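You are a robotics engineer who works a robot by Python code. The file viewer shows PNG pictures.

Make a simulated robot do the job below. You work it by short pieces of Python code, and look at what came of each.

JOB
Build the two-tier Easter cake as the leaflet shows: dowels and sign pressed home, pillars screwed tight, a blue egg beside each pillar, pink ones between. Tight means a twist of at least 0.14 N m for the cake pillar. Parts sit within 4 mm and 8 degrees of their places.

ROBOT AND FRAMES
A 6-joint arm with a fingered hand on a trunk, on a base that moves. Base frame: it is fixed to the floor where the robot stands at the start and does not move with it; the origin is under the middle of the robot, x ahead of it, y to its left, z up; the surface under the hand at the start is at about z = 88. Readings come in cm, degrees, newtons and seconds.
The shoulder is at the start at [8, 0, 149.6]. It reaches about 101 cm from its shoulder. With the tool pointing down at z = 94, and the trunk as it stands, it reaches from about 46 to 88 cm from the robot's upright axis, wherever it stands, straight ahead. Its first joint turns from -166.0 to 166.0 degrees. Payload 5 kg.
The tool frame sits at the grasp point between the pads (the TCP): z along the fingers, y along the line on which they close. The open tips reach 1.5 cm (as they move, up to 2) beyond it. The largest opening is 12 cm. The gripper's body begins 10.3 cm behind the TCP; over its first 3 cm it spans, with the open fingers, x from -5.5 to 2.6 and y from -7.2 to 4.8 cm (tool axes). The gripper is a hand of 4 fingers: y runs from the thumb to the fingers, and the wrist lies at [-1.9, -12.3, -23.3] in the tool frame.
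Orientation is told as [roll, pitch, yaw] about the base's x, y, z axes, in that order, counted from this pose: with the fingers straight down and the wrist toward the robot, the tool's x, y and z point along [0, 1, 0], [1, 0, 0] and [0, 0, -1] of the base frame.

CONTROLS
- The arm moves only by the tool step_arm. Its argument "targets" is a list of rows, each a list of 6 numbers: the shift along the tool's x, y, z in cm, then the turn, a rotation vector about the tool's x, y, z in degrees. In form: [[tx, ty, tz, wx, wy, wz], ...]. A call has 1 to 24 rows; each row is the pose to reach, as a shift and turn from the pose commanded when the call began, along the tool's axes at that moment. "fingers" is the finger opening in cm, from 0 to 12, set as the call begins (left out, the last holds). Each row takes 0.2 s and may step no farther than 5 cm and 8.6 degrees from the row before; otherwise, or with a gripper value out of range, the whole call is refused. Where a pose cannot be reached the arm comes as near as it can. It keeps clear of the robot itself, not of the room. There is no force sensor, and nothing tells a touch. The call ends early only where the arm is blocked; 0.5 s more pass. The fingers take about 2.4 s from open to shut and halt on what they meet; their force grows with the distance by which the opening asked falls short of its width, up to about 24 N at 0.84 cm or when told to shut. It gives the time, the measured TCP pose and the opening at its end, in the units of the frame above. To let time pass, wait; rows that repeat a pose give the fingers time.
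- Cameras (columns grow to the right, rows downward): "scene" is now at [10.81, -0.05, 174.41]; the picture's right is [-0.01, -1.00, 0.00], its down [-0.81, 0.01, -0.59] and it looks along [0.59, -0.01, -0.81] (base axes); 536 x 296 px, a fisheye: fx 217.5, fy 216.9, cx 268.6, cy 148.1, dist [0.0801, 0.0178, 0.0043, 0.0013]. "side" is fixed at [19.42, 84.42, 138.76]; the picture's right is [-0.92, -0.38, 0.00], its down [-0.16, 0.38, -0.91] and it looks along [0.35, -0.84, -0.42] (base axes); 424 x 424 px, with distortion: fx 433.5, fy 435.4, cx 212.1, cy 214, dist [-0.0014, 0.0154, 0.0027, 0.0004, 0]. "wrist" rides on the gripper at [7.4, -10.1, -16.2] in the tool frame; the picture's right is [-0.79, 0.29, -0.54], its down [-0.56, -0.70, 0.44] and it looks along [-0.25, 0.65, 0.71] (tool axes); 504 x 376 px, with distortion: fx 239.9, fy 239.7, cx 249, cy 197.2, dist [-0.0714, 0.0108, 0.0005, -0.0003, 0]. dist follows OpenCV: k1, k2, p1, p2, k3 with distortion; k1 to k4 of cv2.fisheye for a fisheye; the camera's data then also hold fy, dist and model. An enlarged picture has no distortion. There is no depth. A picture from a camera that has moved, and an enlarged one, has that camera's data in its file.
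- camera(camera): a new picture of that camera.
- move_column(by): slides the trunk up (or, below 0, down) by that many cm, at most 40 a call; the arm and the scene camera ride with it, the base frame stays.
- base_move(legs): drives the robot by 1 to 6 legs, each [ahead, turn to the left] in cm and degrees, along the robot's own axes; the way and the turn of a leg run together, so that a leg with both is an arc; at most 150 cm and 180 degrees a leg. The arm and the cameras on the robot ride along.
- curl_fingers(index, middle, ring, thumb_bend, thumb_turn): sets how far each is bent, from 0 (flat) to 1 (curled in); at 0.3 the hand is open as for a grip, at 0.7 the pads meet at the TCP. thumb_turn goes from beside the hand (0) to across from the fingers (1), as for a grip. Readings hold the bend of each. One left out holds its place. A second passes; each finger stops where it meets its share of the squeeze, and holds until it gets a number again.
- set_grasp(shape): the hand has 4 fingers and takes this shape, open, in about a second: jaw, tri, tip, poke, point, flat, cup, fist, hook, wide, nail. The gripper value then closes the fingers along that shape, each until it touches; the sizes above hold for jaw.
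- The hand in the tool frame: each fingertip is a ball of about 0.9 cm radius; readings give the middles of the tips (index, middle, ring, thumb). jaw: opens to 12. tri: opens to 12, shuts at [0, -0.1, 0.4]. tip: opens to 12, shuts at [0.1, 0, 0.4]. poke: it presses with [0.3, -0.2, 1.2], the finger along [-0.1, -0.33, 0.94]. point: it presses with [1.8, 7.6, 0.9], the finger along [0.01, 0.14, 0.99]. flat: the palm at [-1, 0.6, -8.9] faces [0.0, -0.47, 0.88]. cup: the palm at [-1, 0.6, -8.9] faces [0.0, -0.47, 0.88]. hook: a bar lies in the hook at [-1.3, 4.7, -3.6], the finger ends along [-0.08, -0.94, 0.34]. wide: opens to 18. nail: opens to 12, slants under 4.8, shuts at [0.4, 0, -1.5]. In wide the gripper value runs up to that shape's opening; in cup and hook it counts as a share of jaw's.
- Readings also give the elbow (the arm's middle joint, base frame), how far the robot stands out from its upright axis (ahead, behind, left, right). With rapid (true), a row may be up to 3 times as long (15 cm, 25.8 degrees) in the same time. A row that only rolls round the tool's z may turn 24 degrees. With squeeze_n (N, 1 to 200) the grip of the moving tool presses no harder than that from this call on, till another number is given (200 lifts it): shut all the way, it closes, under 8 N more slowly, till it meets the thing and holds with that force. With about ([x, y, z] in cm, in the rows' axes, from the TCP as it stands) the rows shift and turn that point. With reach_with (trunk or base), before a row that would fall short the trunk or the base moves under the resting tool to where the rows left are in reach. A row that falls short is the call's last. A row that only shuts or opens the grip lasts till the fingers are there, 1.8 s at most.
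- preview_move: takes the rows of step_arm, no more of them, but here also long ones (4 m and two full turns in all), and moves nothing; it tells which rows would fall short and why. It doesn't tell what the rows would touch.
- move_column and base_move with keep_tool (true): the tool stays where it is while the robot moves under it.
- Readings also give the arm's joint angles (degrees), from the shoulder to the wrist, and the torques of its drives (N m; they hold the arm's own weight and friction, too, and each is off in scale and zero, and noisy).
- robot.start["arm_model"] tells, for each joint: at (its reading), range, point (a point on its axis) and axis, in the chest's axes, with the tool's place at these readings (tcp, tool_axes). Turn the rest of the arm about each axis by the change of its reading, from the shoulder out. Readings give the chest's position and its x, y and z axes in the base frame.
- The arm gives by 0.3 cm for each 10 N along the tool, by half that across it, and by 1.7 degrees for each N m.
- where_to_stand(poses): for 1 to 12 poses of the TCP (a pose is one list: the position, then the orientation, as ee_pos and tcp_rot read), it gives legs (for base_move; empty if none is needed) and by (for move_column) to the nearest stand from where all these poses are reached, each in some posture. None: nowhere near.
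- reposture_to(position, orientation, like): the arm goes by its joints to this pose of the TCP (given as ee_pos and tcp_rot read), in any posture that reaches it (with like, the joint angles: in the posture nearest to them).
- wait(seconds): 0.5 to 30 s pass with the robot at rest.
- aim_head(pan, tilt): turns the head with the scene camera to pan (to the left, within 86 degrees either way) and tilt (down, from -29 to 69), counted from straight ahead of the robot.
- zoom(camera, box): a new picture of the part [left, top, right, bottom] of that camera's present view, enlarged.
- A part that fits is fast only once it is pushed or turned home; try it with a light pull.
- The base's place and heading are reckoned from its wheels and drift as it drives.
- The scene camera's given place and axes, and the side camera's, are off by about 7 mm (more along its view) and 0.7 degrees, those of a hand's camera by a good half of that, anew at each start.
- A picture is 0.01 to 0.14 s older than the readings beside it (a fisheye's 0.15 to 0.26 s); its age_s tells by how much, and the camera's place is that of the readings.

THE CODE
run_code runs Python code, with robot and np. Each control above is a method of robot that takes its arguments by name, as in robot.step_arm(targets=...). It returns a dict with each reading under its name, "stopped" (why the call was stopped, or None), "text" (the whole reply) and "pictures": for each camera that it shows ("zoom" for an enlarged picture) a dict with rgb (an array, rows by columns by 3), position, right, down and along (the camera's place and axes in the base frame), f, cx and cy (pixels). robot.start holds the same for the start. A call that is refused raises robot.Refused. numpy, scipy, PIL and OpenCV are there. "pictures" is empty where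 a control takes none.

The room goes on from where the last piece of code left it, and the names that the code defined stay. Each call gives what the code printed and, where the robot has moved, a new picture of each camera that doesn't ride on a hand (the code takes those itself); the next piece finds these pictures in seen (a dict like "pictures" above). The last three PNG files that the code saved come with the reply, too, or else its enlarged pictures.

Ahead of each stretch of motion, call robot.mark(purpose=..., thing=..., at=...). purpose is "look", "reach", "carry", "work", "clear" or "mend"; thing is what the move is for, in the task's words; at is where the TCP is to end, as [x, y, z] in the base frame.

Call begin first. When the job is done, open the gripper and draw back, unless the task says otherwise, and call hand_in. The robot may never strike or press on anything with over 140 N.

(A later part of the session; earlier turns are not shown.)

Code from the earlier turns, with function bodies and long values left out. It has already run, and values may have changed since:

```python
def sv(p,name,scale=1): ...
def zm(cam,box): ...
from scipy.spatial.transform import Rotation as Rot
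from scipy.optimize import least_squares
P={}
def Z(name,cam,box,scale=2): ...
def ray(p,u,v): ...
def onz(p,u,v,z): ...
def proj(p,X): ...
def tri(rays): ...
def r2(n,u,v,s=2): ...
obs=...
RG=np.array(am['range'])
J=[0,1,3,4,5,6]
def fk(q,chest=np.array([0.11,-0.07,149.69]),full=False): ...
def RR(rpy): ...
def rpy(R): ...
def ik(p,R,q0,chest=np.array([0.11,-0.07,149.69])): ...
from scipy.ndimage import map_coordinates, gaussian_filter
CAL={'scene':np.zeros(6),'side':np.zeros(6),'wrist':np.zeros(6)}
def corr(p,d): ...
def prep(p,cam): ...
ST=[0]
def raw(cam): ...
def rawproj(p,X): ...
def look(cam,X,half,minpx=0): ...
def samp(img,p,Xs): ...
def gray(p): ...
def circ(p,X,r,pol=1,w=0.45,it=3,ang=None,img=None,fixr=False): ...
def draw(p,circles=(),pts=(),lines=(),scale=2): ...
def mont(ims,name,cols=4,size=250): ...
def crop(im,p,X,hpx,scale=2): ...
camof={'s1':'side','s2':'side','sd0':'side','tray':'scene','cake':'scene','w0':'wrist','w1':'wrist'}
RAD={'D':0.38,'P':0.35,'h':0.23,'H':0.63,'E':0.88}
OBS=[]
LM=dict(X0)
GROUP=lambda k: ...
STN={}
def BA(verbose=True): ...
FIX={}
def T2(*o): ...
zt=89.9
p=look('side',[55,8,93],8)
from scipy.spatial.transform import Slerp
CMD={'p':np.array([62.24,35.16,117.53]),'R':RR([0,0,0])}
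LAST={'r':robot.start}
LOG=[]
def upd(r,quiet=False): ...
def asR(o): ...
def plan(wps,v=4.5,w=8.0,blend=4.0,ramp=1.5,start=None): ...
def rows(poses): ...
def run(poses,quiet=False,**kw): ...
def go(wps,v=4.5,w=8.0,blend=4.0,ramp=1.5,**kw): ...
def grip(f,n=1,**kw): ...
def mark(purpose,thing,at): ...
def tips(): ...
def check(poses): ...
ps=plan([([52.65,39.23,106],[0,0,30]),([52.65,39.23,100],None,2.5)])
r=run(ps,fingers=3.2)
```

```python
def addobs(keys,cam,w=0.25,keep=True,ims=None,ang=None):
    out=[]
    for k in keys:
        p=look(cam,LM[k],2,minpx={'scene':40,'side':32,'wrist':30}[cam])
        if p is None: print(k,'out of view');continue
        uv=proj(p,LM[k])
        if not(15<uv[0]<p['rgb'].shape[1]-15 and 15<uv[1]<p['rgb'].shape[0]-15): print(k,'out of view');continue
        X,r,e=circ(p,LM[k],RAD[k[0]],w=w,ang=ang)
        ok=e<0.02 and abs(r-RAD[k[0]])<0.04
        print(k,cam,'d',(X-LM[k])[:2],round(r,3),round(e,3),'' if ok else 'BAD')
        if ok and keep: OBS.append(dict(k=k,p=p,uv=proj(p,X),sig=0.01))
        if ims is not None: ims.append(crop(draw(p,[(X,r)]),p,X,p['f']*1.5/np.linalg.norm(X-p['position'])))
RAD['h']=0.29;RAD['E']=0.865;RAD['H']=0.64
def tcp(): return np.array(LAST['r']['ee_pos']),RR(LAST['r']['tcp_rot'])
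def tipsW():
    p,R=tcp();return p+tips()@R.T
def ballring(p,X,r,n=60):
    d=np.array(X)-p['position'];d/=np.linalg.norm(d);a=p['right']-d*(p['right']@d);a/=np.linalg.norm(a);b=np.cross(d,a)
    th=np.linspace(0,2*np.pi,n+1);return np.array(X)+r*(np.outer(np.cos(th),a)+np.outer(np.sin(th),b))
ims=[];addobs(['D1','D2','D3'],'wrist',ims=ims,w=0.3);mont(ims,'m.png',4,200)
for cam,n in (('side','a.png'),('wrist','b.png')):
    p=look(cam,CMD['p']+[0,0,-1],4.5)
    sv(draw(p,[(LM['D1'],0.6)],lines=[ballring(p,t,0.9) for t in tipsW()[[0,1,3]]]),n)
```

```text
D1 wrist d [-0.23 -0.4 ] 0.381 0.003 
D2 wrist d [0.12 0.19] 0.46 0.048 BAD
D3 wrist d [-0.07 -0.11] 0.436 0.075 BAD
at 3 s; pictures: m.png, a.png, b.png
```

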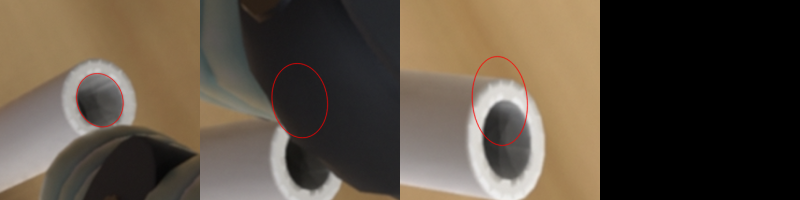

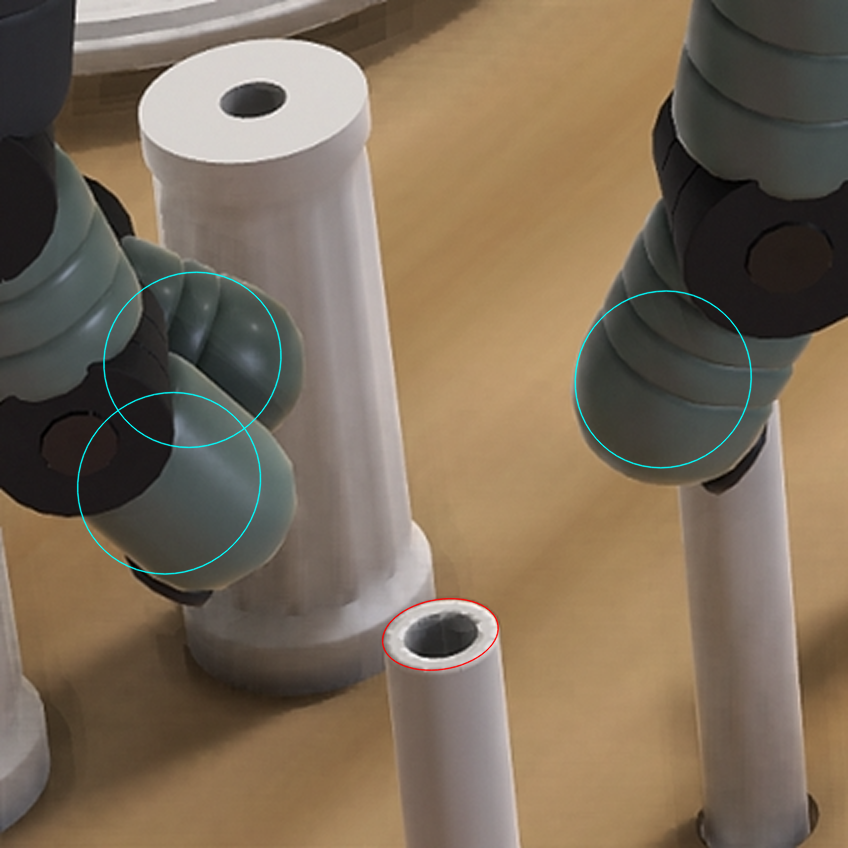

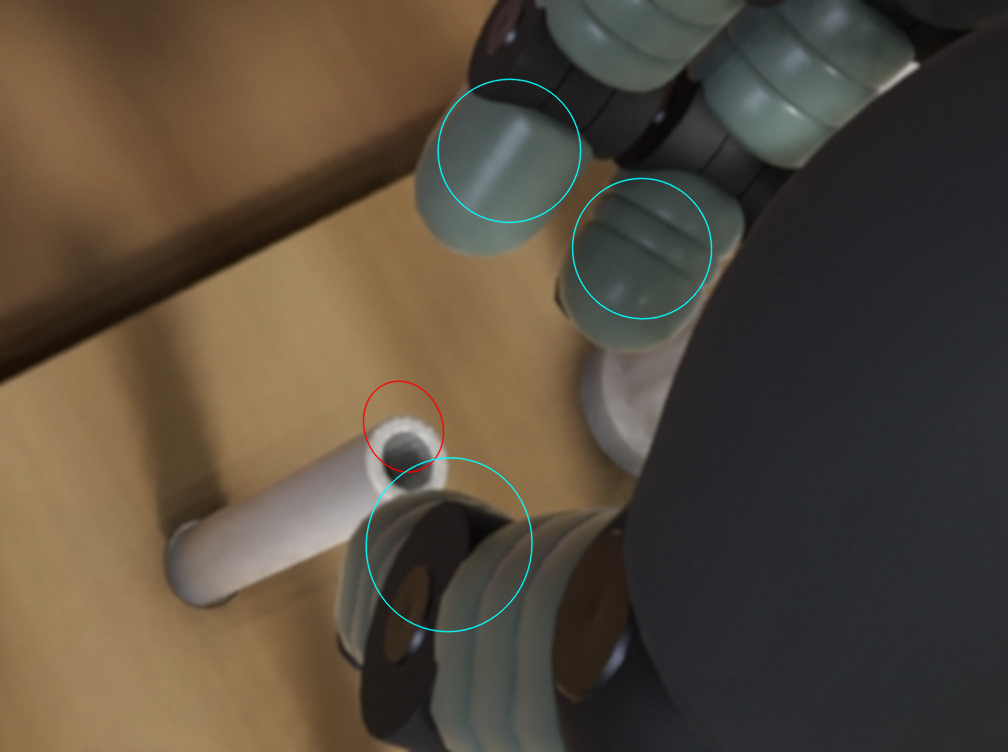

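```python
ps_=look('side',CMD['p']+[0,0,-1],4.5);pw_=look('wrist',CMD['p']+[0,0,-1],4.5)
p,R=tcp();tw=tipsW()
for nm,i,d,us,uw in [('i@1',0,(0,-.65,.76),(203,495),(486,185)),('m@1',1,(0,-.65,.76),(214,368),(630,281)),('t@1',3,(0,.45,.89),(666,392),(420,577))]:
    LM[nm]=tw[i]+0.12*R@np.array(d);FIX[nm]=(LM[nm].copy(),0.12)
    OBS.append(dict(k=nm,p=ps_,uv=(np.array(us)+.5)/2-.5,sig=0.05));OBS.append(dict(k=nm,p=pw_,uv=(np.array(uw)+.5)/2-.5,sig=0.05))
BA(False)
ims=[];addobs(['D3','D4'],'wrist',ims=ims,w=0.25);addobs(['D3','D4','P1','P2','P3','P4','h1','h2','H_fl','H_nr','E_n'],'scene',ims=ims,keep=False);mont(ims,'m.png',7,130)
BA()
for k in FIX: print(k,R.T@(LM[k]-FIX[k][0]))
```

```text
scene [ 0.07 -0.11 -0.64  0.25 -0.49 -0.44] [0.23 0.29 0.37 0.17 0.15 0.16]
side [-0.21  0.13  0.48 -0.26  0.12  0.04] [0.19 0.1  0.27 0.05 0.16 0.08]
wrist [ 0.31 -0.2   0.57 -0.07 -0.02 -0.2 ] [0.09 0.11 0.15 0.19 0.13 0.15]
rms 0.0094 station max [0.02 0.04 0.02 0.04 0.01 0.02]
D3 wrist d [-0.05 -0.14] 0.384 0.0 
D4 out of view
D3 scene d [ 0.   -0.03] 0.376 0.009 
D4 scene d [-0.01 -0.03] 0.377 0.005 
P1 scene d [ 0.   -0.01] 0.372 0.01 
P2 scene d [-0.01 -0.04] 0.372 0.005 
P3 scene d [-0.   -0.03] 0.382 0.008 
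P4 scene d [-0.01 -0.03] 0.372 0.01 
h1 scene d [ 0.   -0.03] 0.288 0.01 
h2 scene d [-0.02 -0.04] 0.295 0.009 
H_fl scene d [-0.   -0.03] 0.642 0.005 
H_nr scene d [-0.   -0.03] 0.641 0.006 
E_n scene d [-0.02 -0.03] 0.87 0.005 
scene [ 0.02 -0.04 -0.44  0.26 -0.5  -0.4 ] [0.22 0.29 0.35 0.17 0.15 0.15]
side [-0.25  0.13  0.65 -0.27  0.16  0.04] [0.19 0.1  0.26 0.05 0.16 0.08]
wrist [ 0.31 -0.15  0.7  -0.13 -0.02 -0.21] [0.09 0.1  0.13 0.17 0.13 0.14]
D1 [53.01 38.94 96.18] [0.07 0.07 0.08] 0.003
D2 [52.84 33.45 96.17] [0.07 0.07 0.08] 0.003
D3 [52.67 27.96 96.18] [0.08 0.08 0.08] 0.008
D4 [52.51 22.47 96.18] [0.08 0.09 0.08] 0.005
E_f [ 63.97 -22.71  96.54] [0.19 0.25 0.1 ] 0.001
E_fl [ 61.55 -16.44  96.53] [0.18 0.22 0.09] 0.005
E_fr [ 61.24 -28.87  96.53] [0.21 0.27 0.1 ] 0.003
E_l [ 55.4  -13.71  96.53] [0.17 0.21 0.09] 0.014
E_n [ 46.4  -22.26  96.54] [0.19 0.24 0.09] 0.001
E_nl [ 49.13 -16.11  96.54] [0.17 0.22 0.09] 0.002
E_nr [ 48.81 -28.55  96.53] [0.21 0.27 0.1 ] 0.004
E_r [ 54.97 -31.29  96.54] [0.21 0.28 0.1 ] 0.002
H_fl [ 58.88 -18.97  96.54] [0.18 0.23 0.09] 0.007
H_fr [ 58.71 -26.18  96.54] [0.2  0.26 0.1 ] 0.008
H_nl [ 51.68 -18.79  96.54] [0.18 0.23 0.09] 0.003
H_nr [ 51.5  -25.99  96.54] [0.2  0.26 0.1 ] 0.011
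P1 [62.34 36.63 97.12] [0.08 0.08 0.08] 0.012
P2 [59.81 32.24 97.11] [0.08 0.08 0.08] 0.012
P3 [48.84 22.44 97.12] [0.09 0.09 0.08] 0.0
P4 [48.83 12.94 97.12] [0.1  0.11 0.08] 0.003
h1 [68.    5.75 95.65] [0.13 0.15 0.09] 0.009
h2 [67.85  0.73 95.63] [0.14 0.17 0.09] 0.01
i@1 [53.96 41.37 99.38] [0.08 0.08 0.08] 0.026
m@1 [55.15 39.42 99.32] [0.08 0.08 0.08] 0.024
t@1 [50.41 38.16 99.44] [0.08 0.07 0.09] 0.038
rms 0.0079 station max [0.01 0.03 0.07 0.06 0.01 0.01]
i@1 [-0.02 -0.11  0.01]
m@1 [-0.07 -0.01 -0.  ]
t@1 [ 0.01  0.02 -0.  ]
at 3 s; pictures: m.png
```

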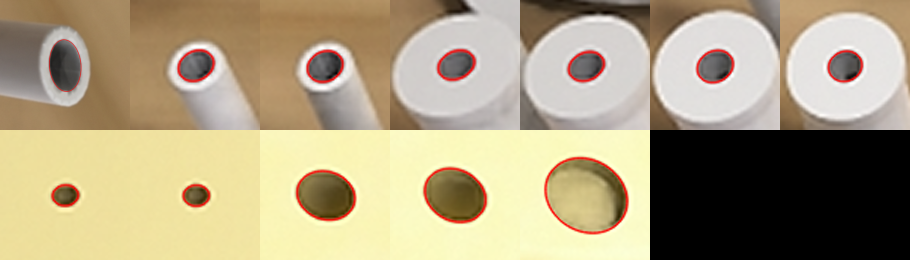

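```python
OFF=np.array([-0.07,0.09,-0.1])
CMD['p']=CMD['p']+OFF   # keep my record of the commanded pose in the frame of the readings
R=RR([0,0,30]);g=LM['D1']+[0,0,-1.2]-R@np.array([-0.03,0.19,0.4])
mark('reach','dowel',g)
go([(g+[0,0,2.5],None,2.0),(g,None,1.5)],blend=1.0)
r=grip(0,squeeze_n=10);print(tips(),r['bend'])
sv(look('wrist',CMD['p']+[0,0,-2.5],4.5),'b.png',2)
sv(look('side',CMD['p']+[0,0,-2],5),'a.png',2)
```

```text
t 4.5 ee [52.92, 38.78, 95.4] [0.0, 0.1, 30.2] d [ 0.09 -0.09  0.02] [-0.05  0.09  0.2 ] w 3.22 
t 6.2 ee [52.91, 38.8, 95.41] [0.0, 0.1, 30.2] d [ 0.08 -0.07  0.03] [-0.05  0.09  0.2 ] w 0.09 
[[ 1.12  1.17  0.46]
 [-1.09  0.54  0.33]
 [-3.27 -0.83 -6.82]
 [ 0.   -1.01  0.36]] [0.67, 0.71, 0.96, 0.69, 1.0]
at 6 s; pictures: scene, side, b.png, a.png
```

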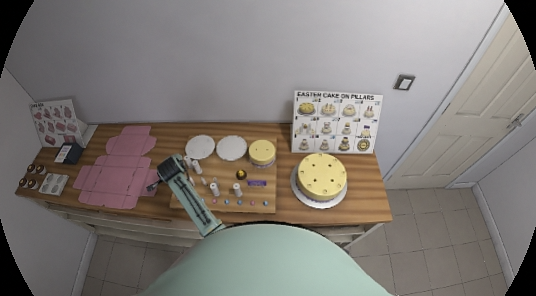

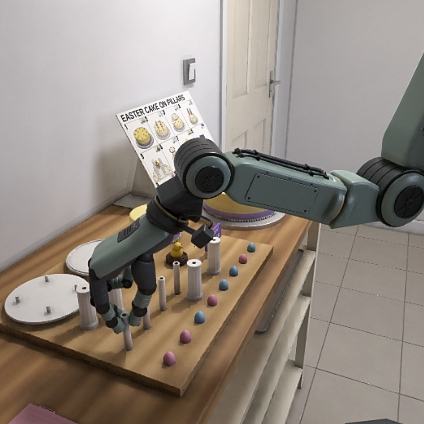

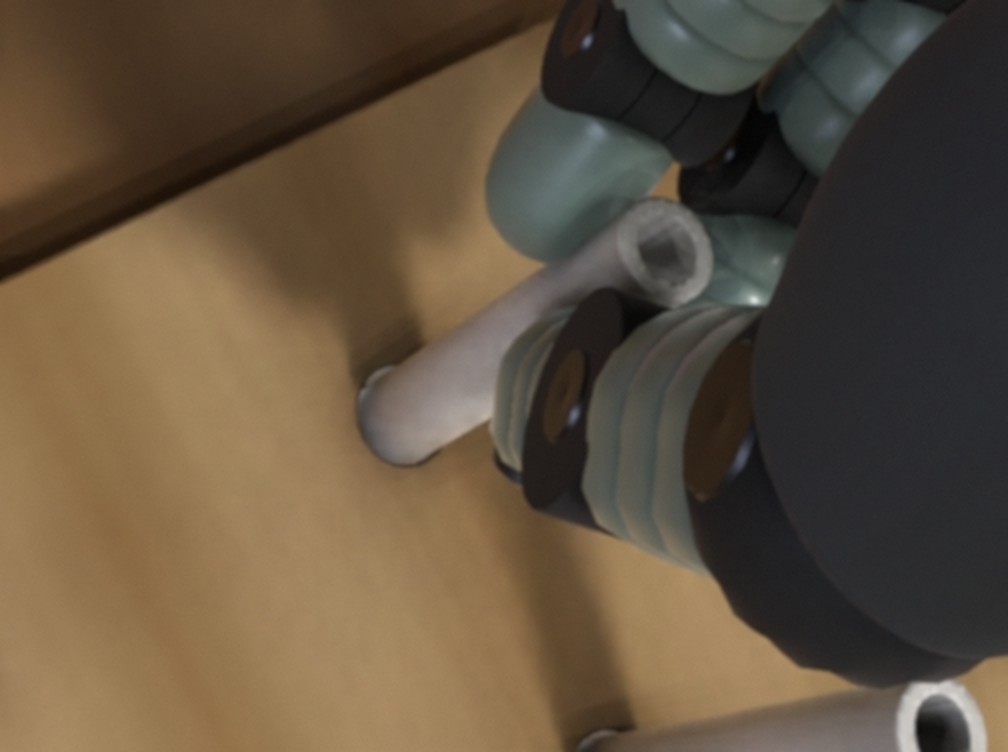

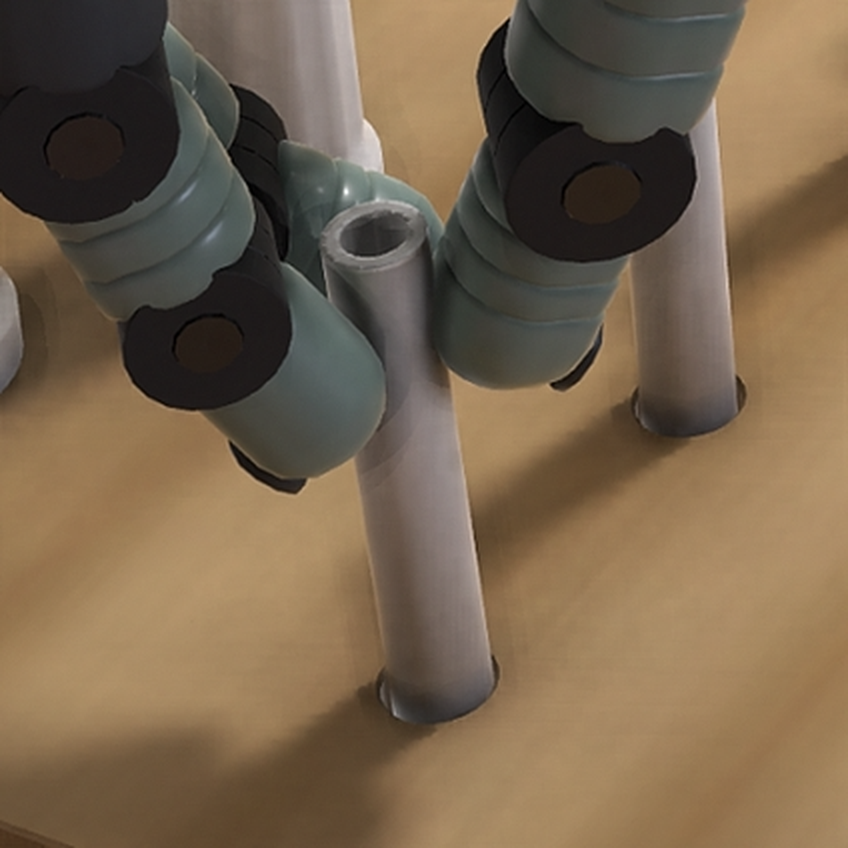

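```python
R=RR([0,0,30]);tgt=LM['H_fr']+[0,0,1.2]-R@np.array([0.1,0.25,6.7])
mark('carry','dowel',tgt-[0,0,6])
c=CMD['p'].copy()
ps=plan([(c+[0,0,2],None,1.5),(c+[0,0,12],None,4),(tgt+[0,0,3],None,4.5),(tgt,None,2)],blend=4);check(ps)
run(ps);print(tips())
H=LM['H_fr']
sv(draw(pw:=look('wrist',H+[0,0,3.5],5),[(H,0.64)]),'a.png')
sv(draw(pd:=look('side',H+[0,0,4],6),[(H,0.64)]),'b.png')
sv(draw(pc:=look('scene',H+[0,0,4],8),[(H,0.64)],scale=1.5),'c.png')
```

```text
rows 21 ikerr 0.0 margin [122.  75.  23. 128.  10. 115.] end [  40.   26.   92.   35. -102.  -57.]
t 10.8 ee [58.58, -26.39, 104.43] [0.1, 0.0, 30.2] d [ 0.04  0.   -0.01] [0.09 0.05 0.2 ] w 0.0 
[[ 1.29  1.2   0.56]
 [-1.22 -0.01  0.18]
 [-3.33 -0.47 -7.82]
 [-0.01 -0.68  0.32]]
at 11 s; pictures: scene, side, a.png, b.png, c.png
```

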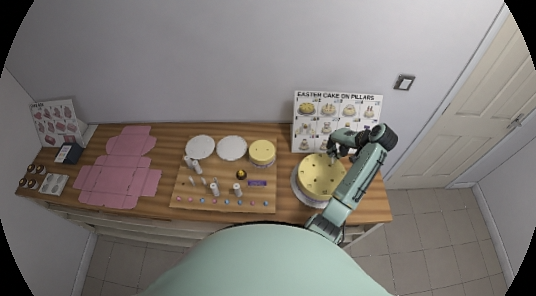

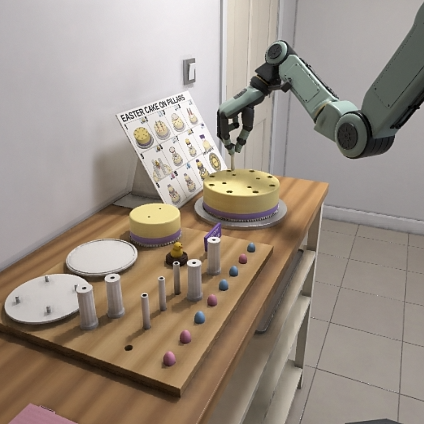

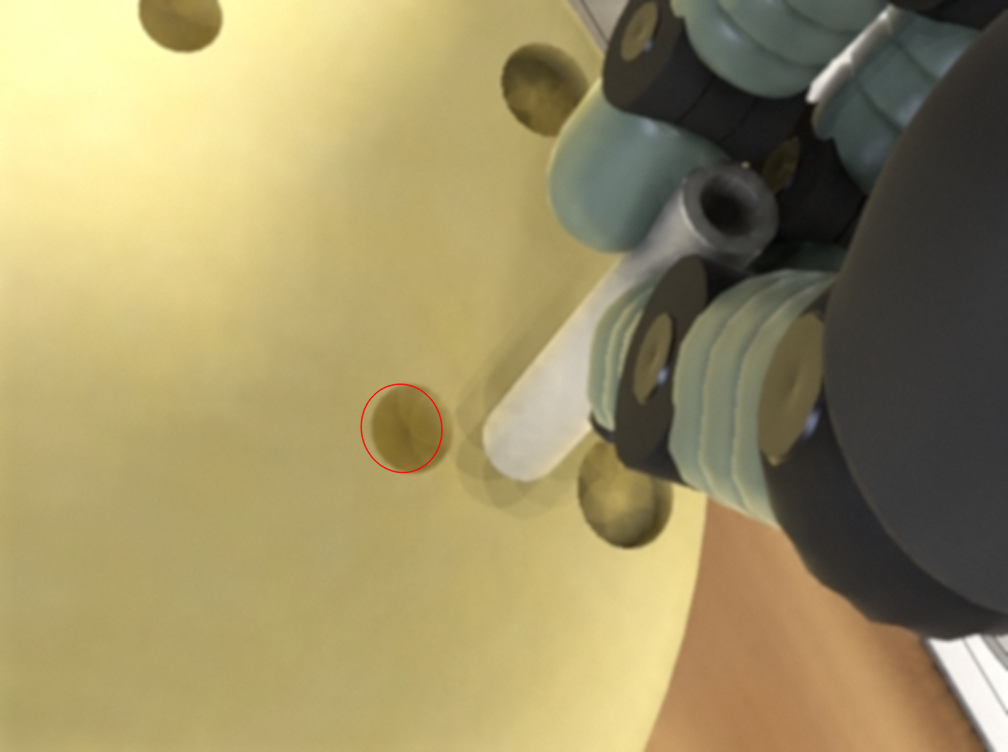

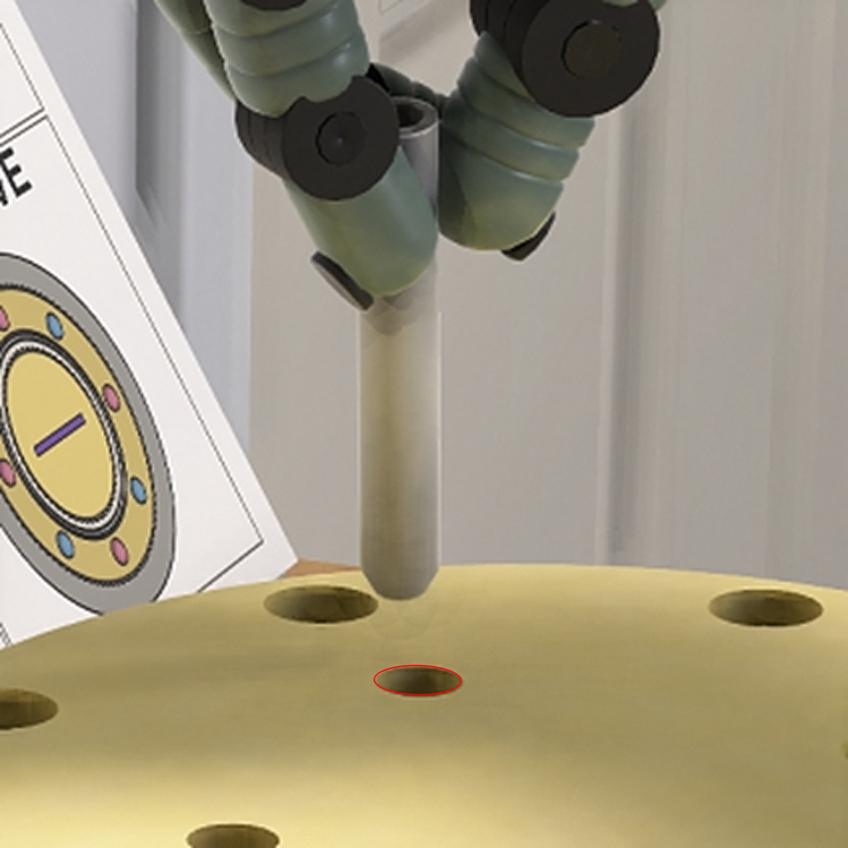

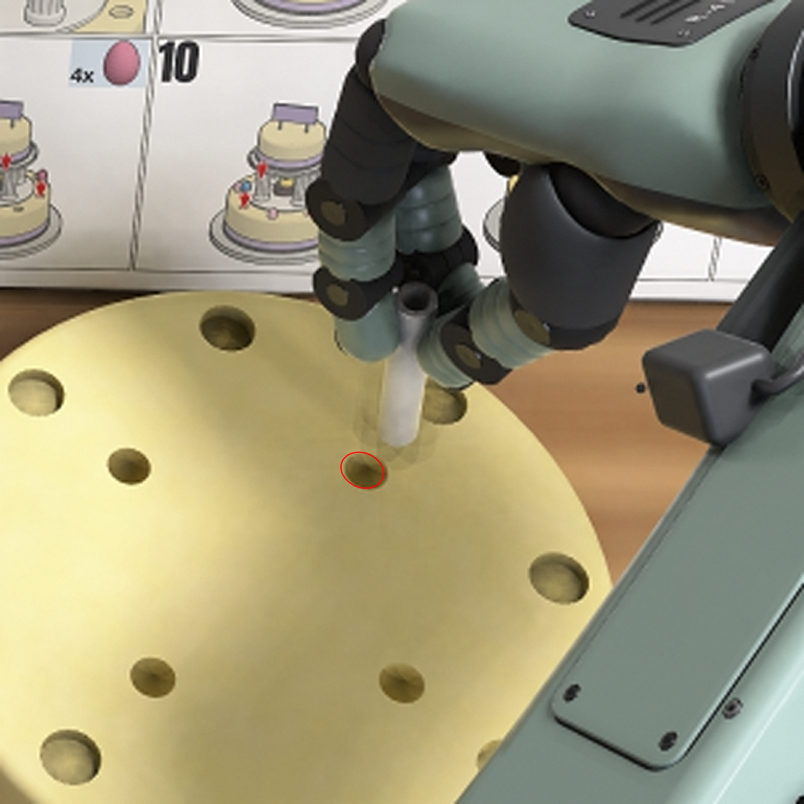

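```python
ims=[];addobs(['H_fr','H_fl','H_nl','H_nr','E_fl','E_l','E_r','E_nl'],'wrist',ims=ims);addobs(['H_fr','H_fl','H_nl','D2','D3','P1','P4'],'scene',ims=ims);mont(ims,'m.png',8,120)
BA(False)
def recor(p):
    return corr(p,CAL[p['cam']]+STN.get((p['cam'],p['st']),np.zeros(6)))
def sil(p,A,d,r,t,side):
    C=A+np.outer(t,d);v=C-p['position'];v-=np.outer(v@d,d);n=np.cross(d,v);n/=np.linalg.norm(n,axis=1)[:,None]
    return C+side*r*n,side*n
def fitcyl(views,A,d,r,w=0.35,it=3,verbose=True):
    # views: (pic, t-range left edge, t-range right edge); A: point on the axis (z kept), d: axis pointing up
    A=np.array(A,float);d=np.array(d,float);d/=np.linalg.norm(d)
    for i in range(it):
        E=[];ww=w if i==0 else 0.12
        for p,*trs in views:
            g=gaussian_filter(p['rgb'].astype(float),(0.8,0.8,0))
            for side,tr in zip((1,-1),trs):
                if tr is None: continue
                t=np.linspace(*tr,25);C,n=sil(p,A,d,r,t,side);s=np.linspace(-ww,ww,57)
                X=C[:,None]+n[:,None]*s[None,:,None]
                v=np.stack([samp(g[...,c],p,X) for c in range(3)],-1)
                dv=np.linalg.norm(gaussian_filter(np.gradient(v,axis=1),(1,1,0)),axis=2)
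                k=dv.argmax(1);pt=C+n*s[k][:,None]
                rv=pt-p['position'];E.append((p['position'],rv/np.linalg.norm(rv,axis=1)[:,None],side))
        def f(x):
            a=np.array([x[0],x[1],A[2]]);dd=np.array([x[2],x[3],1]);dd/=np.linalg.norm(dd);o=[]
            for O,rv,side in E:
                n=np.cross(dd,rv);n/=np.linalg.norm(n,axis=1)[:,None]
                o.append(side*(n@(O-a))-r)
            return np.concatenate(o)
        s=least_squares(f,[A[0],A[1],d[0]/d[2],d[1]/d[2]],loss='cauchy',f_scale=0.02)
        A[:2]=s.x[:2];d=np.array([s.x[2],s.x[3],1]);d/=np.linalg.norm(d)
    if verbose: print('axis',A,'tilt deg',np.degrees(d[:2]),'res',np.round([np.median(a) for a in s.fun.reshape(-1,25)],3),np.median(np.abs(s.fun)).round(3))
    return A,d
def cyllines(p,A,d,r,t0,t1):
    a=np.cross(d,[1,0,0]);a/=np.linalg.norm(a);b=np.cross(d,a);th=np.linspace(0,2*np.pi,41)
    ring=r*(np.outer(np.cos(th),a)+np.outer(np.sin(th),b))
    return [sil(p,A,d,r,np.array([t0,t1]),s)[0] for s in (1,-1)]+[A+d*t0+ring,A+d*t1+ring]
pw,pd,pc=recor(pw),recor(pd),recor(pc)
top,e=tri([ray(pw,727/2,207/2),ray(pd,400/2,115/2),ray(pc,414/1.5,298/1.5)]);print('top',top,e)
bot,e=tri([ray(pw,520/2,443/2),ray(pd,400/2,590/2),ray(pc,398/1.5,436/1.5)]);print('bot',bot,e)
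A,d=fitcyl([(pw,(0.6,3.5),(0.6,1.5)),(pd,(0.6,3.8),(0.6,3.8)),(pc,(0.6,3.2),(0.6,3.2))],bot,top-bot,0.6,w=0.2)
mont([draw(p,[(LM['H_fr'],0.64)],lines=cyllines(p,A,d,0.6,0,7.5)) for p in (pw,pd,pc)],'a.png',2,520);print(LM['H_fr'])
```

```text
H_fr wrist d [ 0.13 -0.1 ] 0.648 0.001 
H_fl wrist d [ 0.14 -0.1 ] 0.647 0.0 
H_nl wrist d [ 0.14 -0.11] 0.65 0.0 
H_nr wrist d [ 0.13 -0.11] 0.644 0.005 
E_fl wrist d [ 0.16 -0.08] 0.868 0.004 
E_l wrist d [ 0.16 -0.09] 0.868 0.004 
E_r wrist d [ 0.13 -0.09] 0.866 0.003 
E_nl wrist d [ 0.14 -0.11] 0.868 0.004 
H_fr scene d [-0.03 -0.1 ] 0.642 0.01 
H_fl scene d [-0.01 -0.09] 0.64 0.005 
H_nl scene d [-0.  -0.1] 0.639 0.005 
D2 scene d [ 0.05 -0.08] 0.371 0.011 
D3 scene d [ 0.03 -0.09] 0.379 0.008 
P1 scene d [ 0.04 -0.09] 0.371 0.009 
P4 scene d [ 0.02 -0.1 ] 0.376 0.005 
scene [ 0.19 -0.15 -0.52  0.22 -0.61 -0.5 ] [0.15 0.17 0.14 0.11 0.09 0.07]
side [-0.16  0.1   0.56 -0.28  0.08 -0.02] [0.11 0.09 0.14 0.04 0.06 0.05]
wrist [ 0.3  -0.21  0.69 -0.2  -0.1  -0.33] [0.08 0.09 0.1  0.1  0.09 0.08]
rms 0.0072 station max [0.03 0.01 0.07 0.04 0.02 0.03]
top [ 59.12 -25.75 105.22] [np.float64(0.02962167665644815), np.float64(0.03378724309218191), np.float64(0.04876528960500538)]
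bot [ 59.51 -27.22  97.52] [np.float64(0.14412011608297604), np.float64(0.054742057411504993), np.float64(0.11201426128617135)]
axis [ 59.57 -27.28  97.52] tilt deg [-4.33 10.85] res [-0.    0.   -0.03 -0.01  0.12 -0.12] 0.022
[ 58.81 -26.26  96.52]
at 11 s; pictures: m.png, a.png
```

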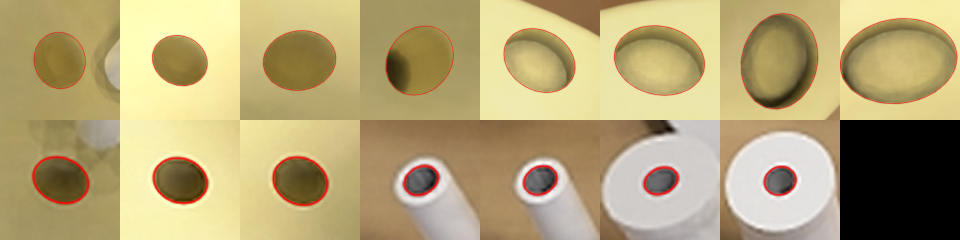

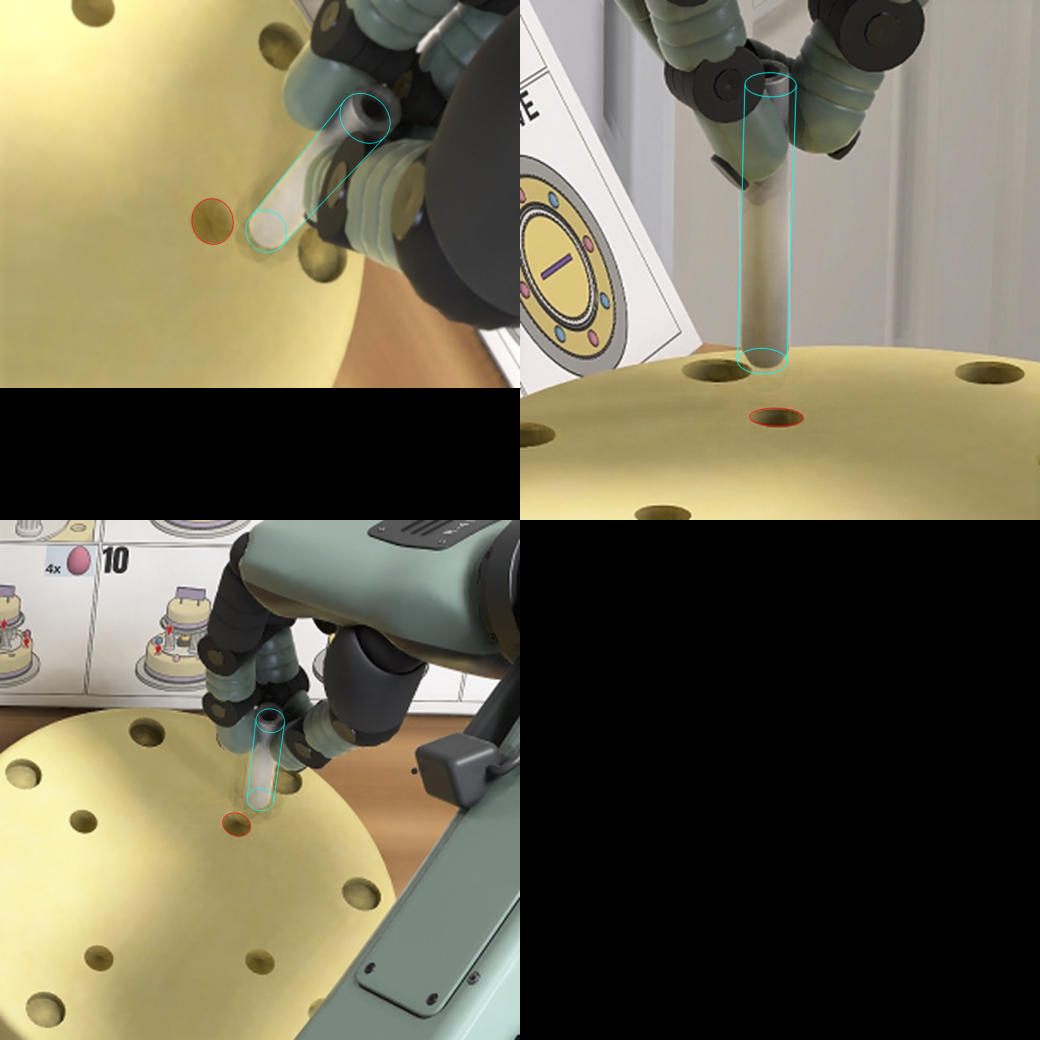

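```python
M=A+d*3.5
pw,pd,pc=[recor(look(c,M,h)) for c,h in (('wrist',4),('side',5.5),('scene',5))]
A,d=fitcyl([(pw,(0.6,3.5),(0.6,1.5)),(pd,(0.6,3.8),(0.6,3.8)),(pc,(0.6,3.2),(0.6,3.2))],A,d,0.6,w=0.2)
sv(draw(pc,[(LM['H_fr'],0.64)],lines=cyllines(pc,A,d,0.6,0,7.8)),'a.png')
sv(draw(pw,[(LM['H_fr'],0.64)],lines=cyllines(pw,A,d,0.6,0,7.8)),'b.png')
r=robot.camera(camera='side');print({k:v for k,v in r.items() if k!='pictures'})
```

```text
axis [ 59.49 -27.3   97.52] tilt deg [-2.93 11.06] res [-0.01  0.   -0.02 -0.01  0.12 -0.12] 0.017
{'stopped': None, 'text': 'taken', 'taken': ''}
at 11 s; pictures: a.png, b.png
```

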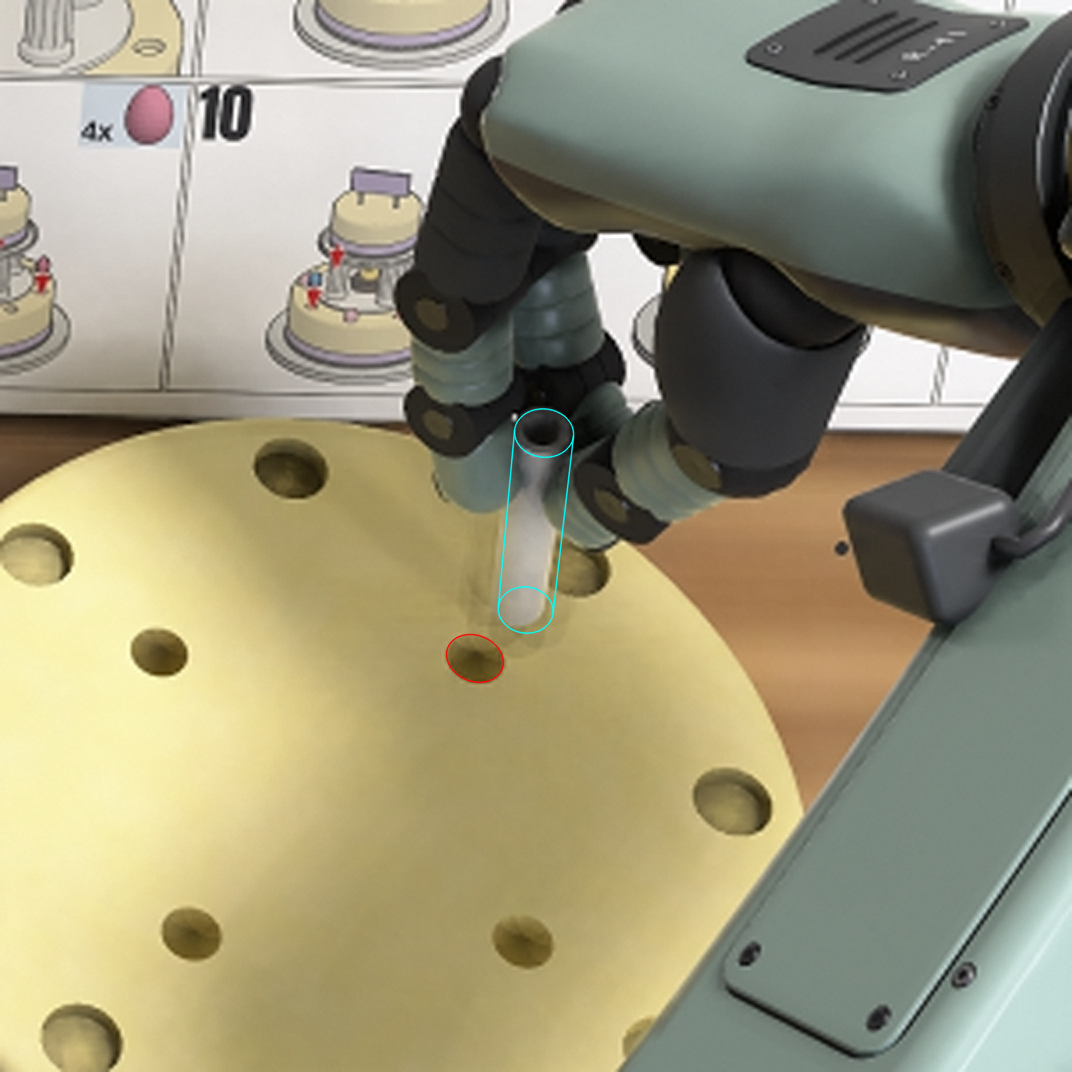

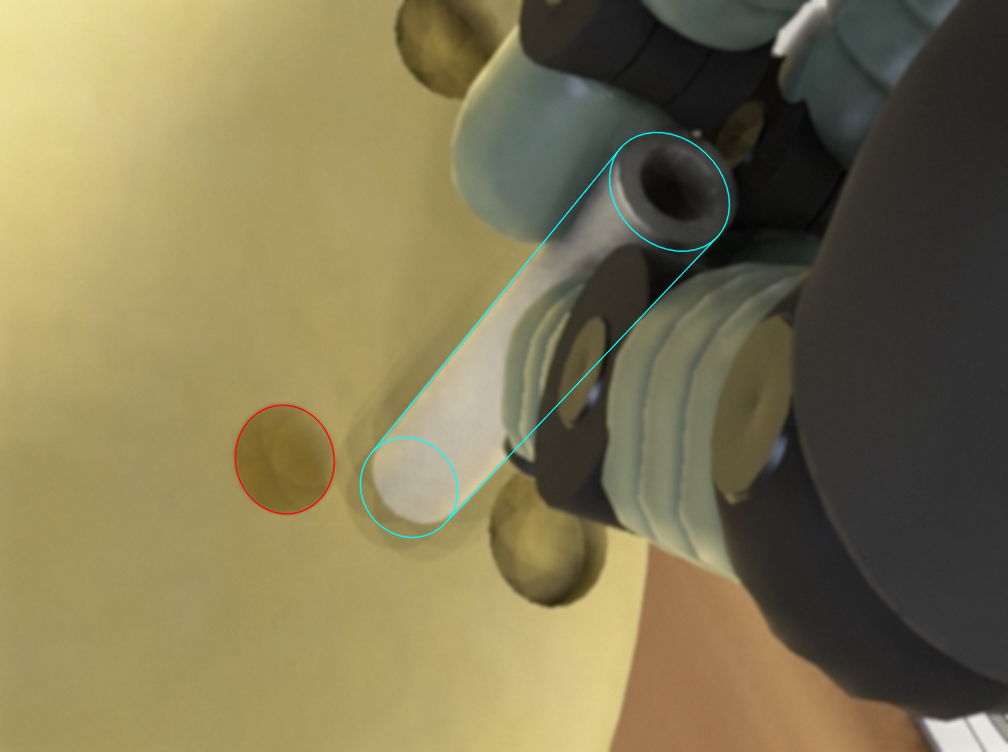

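```python
def rot2(a,b):
    v=np.cross(a,b);s=np.linalg.norm(v)
    return Rot.from_rotvec(v/max(s,1e-12)*np.arctan2(s,a@b)).as_matrix()
UP=np.array([0,0,1.])
def align(A,d,T):
    Q=rot2(d,UP);return T+Q@(CMD['p']-A),Q@CMD['R']
T=LM['H_fr']+[0,0,0.35]
p,R=align(A,d,T);print(p,rpy(R));ps=plan([(p,R)],v=1,w=4);check(ps)
run(ps);print(tips())
A=T.copy();d=UP.copy();M=A+d*3.5
pw,pd,pc=[recor(look(c,M,h)) for c,h in (('wrist',4.5),('side',5.5),('scene',5))]
A,d=fitcyl([(pw,(0.6,3.5),(0.6,1.5)),(pd,(0.6,3.8),(0.6,3.8))],A,d,0.6,w=0.3)
mont([draw(p,[(LM['H_fr'],0.64)],lines=cyllines(p,A,d,0.6,0,7.85)) for p in (pw,pd,pc)],'a.png',2,520);print(LM['H_fr'])
```

```text
[ 58.22 -26.71 103.88] [11.13 -3.   29.71]
rows 5 ikerr 0.0 margin [121.  93.  56. 121.  11. 115.] end [  43.   31.   81.   43. -104.  -56.]
t 12.2 ee [58.21, -26.85, 104.01] [11.2, -3.2, 29.6] d [-0.01 -0.14  0.13] [ 0.16 -0.14 -0.1 ] w 0.0 
[[ 1.29  1.2   0.56]
 [-1.22 -0.01  0.18]
 [-3.33 -0.47 -7.82]
 [-0.01 -0.68  0.32]]
axis [ 58.75 -26.33  96.87] tilt deg [0.22 0.55] res [ 0.    0.   -0.01 -0.01] 0.004
[ 58.81 -26.26  96.52]
at 12 s; pictures: scene, side, a.png
```

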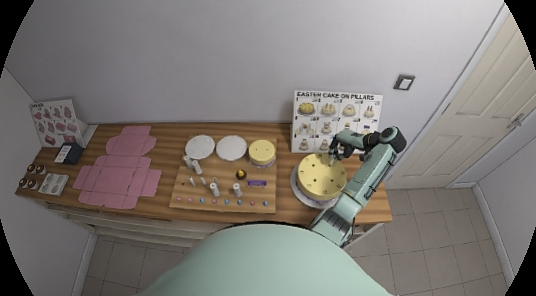

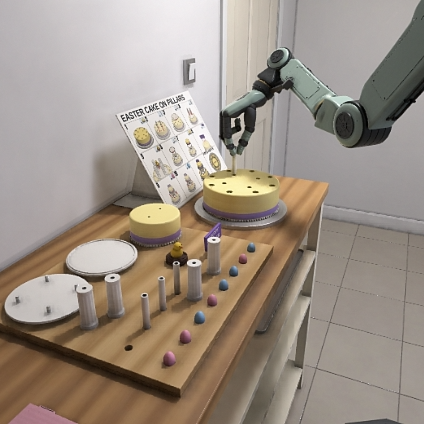

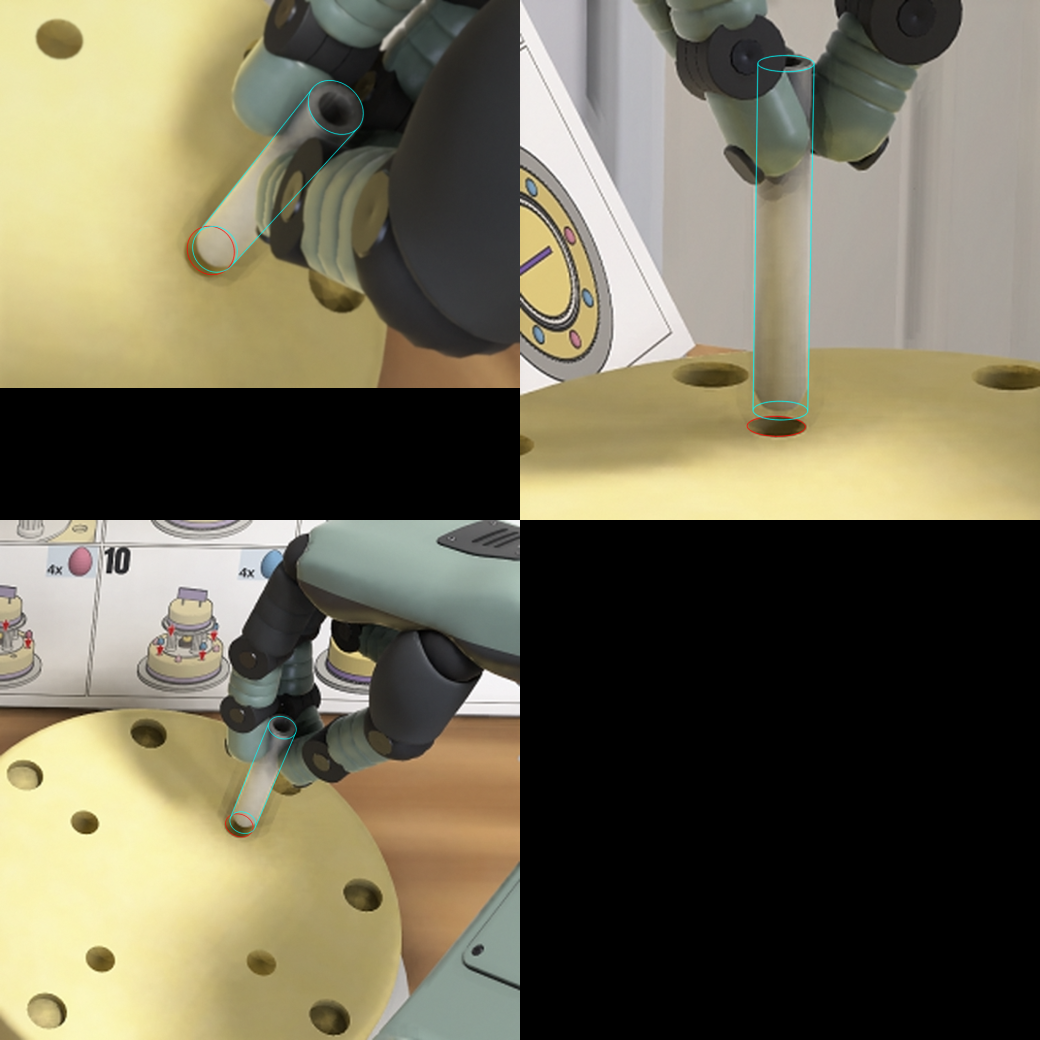

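```python
mark('work','dowel',CMD['p']-[0,0,5.2])
c=CMD['p']+[0.05,0.06,0]
go([(c-[0,0,0.6],None,0.6),(c-[0,0,3.0],None,1.0)],blend=0.2,ramp=1);print(tips(),LAST['r']['joint torques'])
M=LM['H_fr']+[0,0,2.5]
pw,pd=[recor(look(c,M,h)) for c,h in (('wrist',4.5),('side',4.5))]
A=LM['H_fr']+[0,0,-2.6]
mont([draw(p,[(LM['H_fr'],0.64)],lines=cyllines(p,A,UP,0.6,2.6,7.85)) for p in (pw,pd)],'a.png',2,520)
```

```text
t 13.6 ee [58.22, -26.78, 100.78] [11.1, -3.2, 29.7] d [-0.05 -0.13 -0.1 ] [ 0.08 -0.19 -0.01] w 0.0 
[[ 1.29  1.2   0.56]
 [-1.22 -0.01  0.18]
 [-3.33 -0.47 -7.82]
 [-0.01 -0.68  0.32]] [0.13, 24.56, 0.79, 9.41, 1.34, 0.38, -0.04]
at 14 s; pictures: scene, side, a.png
```

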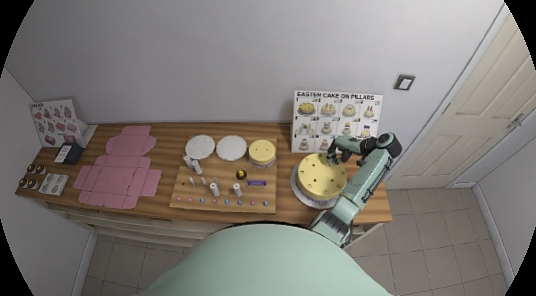

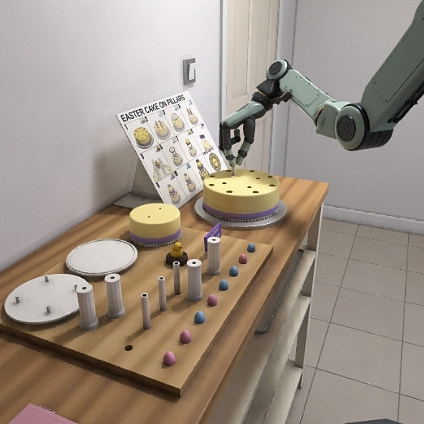

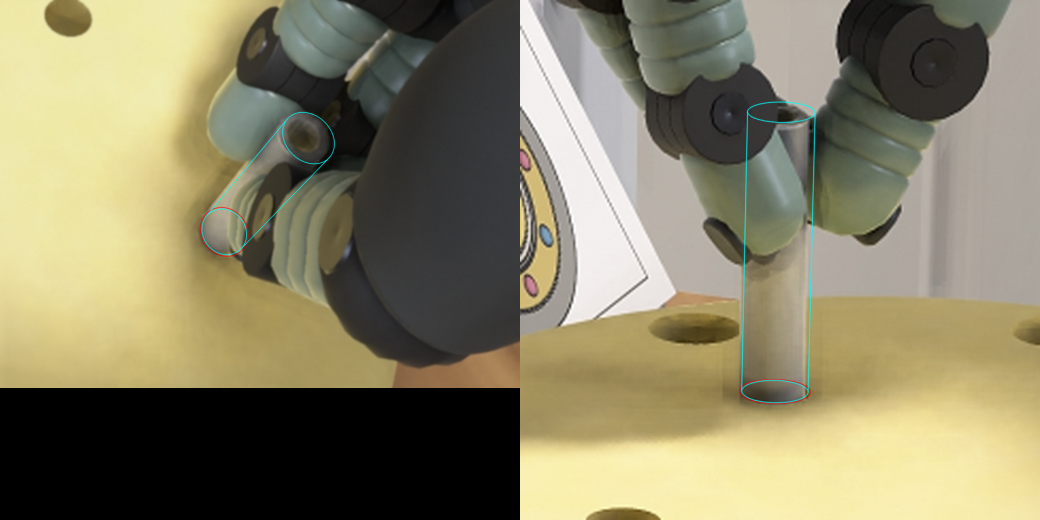

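```python
go([(CMD['p']-[0,0,2.2],None,1.0)],ramp=1);print(tips(),LAST['r']['joint torques'])
mark('clear','dowel',CMD['p']+[0,0,5])
grip(2.6);print(tips())
M=LM['H_fr']+[0,0,1.5]
pw,pd=[recor(look(c,M,h)) for c,h in (('wrist',4.5),('side',4.5))]
A=LM['H_fr']+[0,0,-5]
mont([draw(p,[(LM['H_fr'],0.64)],lines=cyllines(p,A,UP,0.6,5,7.85)) for p in (pw,pd)],'a.png',2,520)
```

```text
t 14.9 ee [58.15, -26.74, 98.64] [11.1, -3.2, 29.6] d [-0.12 -0.09 -0.04] [ 0.08 -0.19 -0.11] w 0.0 
[[ 1.29  1.2   0.56]
 [-1.22 -0.01  0.18]
 [-3.33 -0.47 -7.82]
 [-0.01 -0.68  0.32]] [-0.38, 24.79, 0.79, 9.8, 1.5, 0.14, -0.08]
t 15.9 ee [58.15, -26.72, 98.65] [11.1, -3.2, 29.6] d [-0.12 -0.07 -0.03] [ 0.08 -0.19 -0.11] w 2.76 
[[ 1.06  2.23  0.37]
 [-0.99  2.31  0.53]
 [-3.35 -0.81 -6.5 ]
 [-0.05 -2.31  0.33]]
at 16 s; pictures: scene, side, a.png
```

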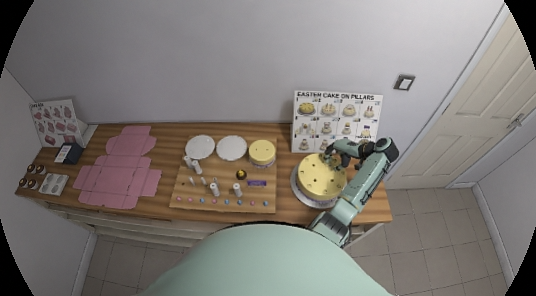

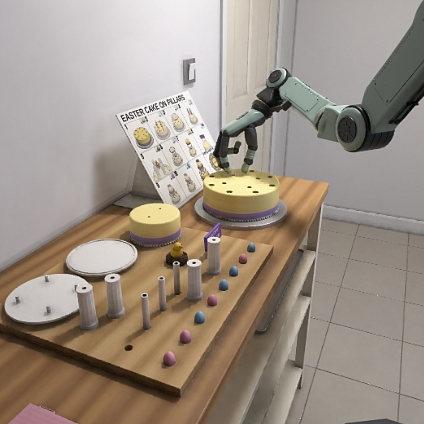

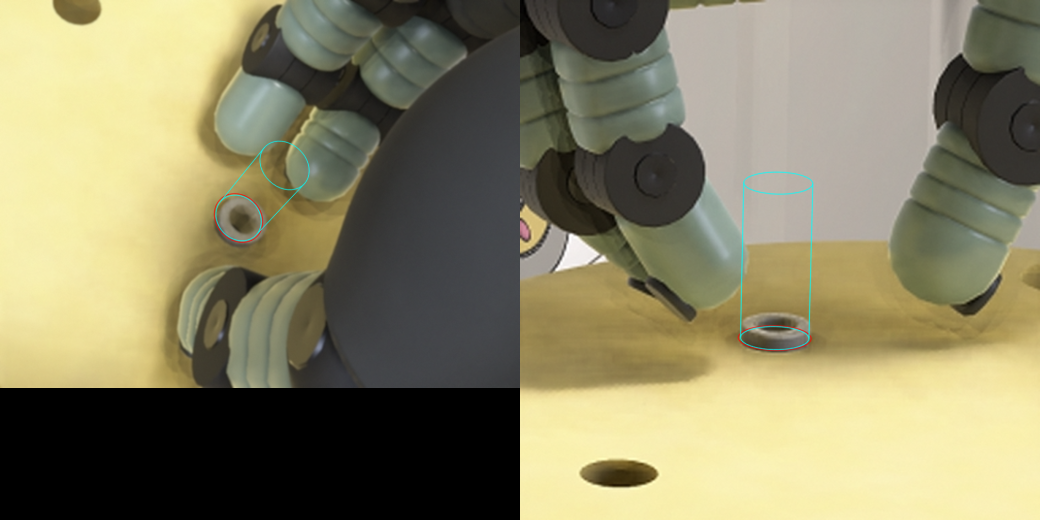

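```python
def fetch_dowel(k,yaw,f=0.15,sq=8):
    R=RR([0,0,yaw]);g=LM[k]+[0,0,-1.2]-R@np.array([-0.02,0.15,0.4])
    mark('reach','dowel',g);c=CMD['p'].copy()
    ps=plan([(np.r_[c[:2],104],None,3),(np.r_[g[:2],104],R,4.8),(g+[0,0,3],R,2.5),(g,R,1.3)],blend=3);check(ps)
    run(ps,fingers=2.6)
    grip(f,squeeze_n=sq);print(tips())
fetch_dowel('D2',30)
M=CMD['p']+[0,0,-2.5]
pw,pd=[recor(look(c,M,h)) for c,h in (('wrist',4.5),('side',4.5))]
mont([draw(p,lines=cyllines(p,LM['D2'],UP,0.6,-6.5,0)) for p in (pw,pd)],'a.png',2,520)
```

```text
rows 20 ikerr 0.0 margin [121.  72.  26. 122.  11. 112.] end [-36.   9. 102.  -4. -74.   6.]
t 20.2 ee [52.75, 33.42, 95.4] [0.2, 0.1, 29.8] d [0.05 0.03 0.03] [ 0.12  0.19 -0.2 ] w 2.76 
t 21.9 ee [52.76, 33.4, 95.39] [0.2, 0.1, 29.8] d [0.06 0.01 0.02] [ 0.12  0.19 -0.2 ] w 0.38 
[[ 1.11  0.99  0.48]
 [-1.08  0.68  0.37]
 [-3.32 -0.78 -7.06]
 [ 0.02 -1.24  0.31]]
at 22 s; pictures: scene, side, a.png
```

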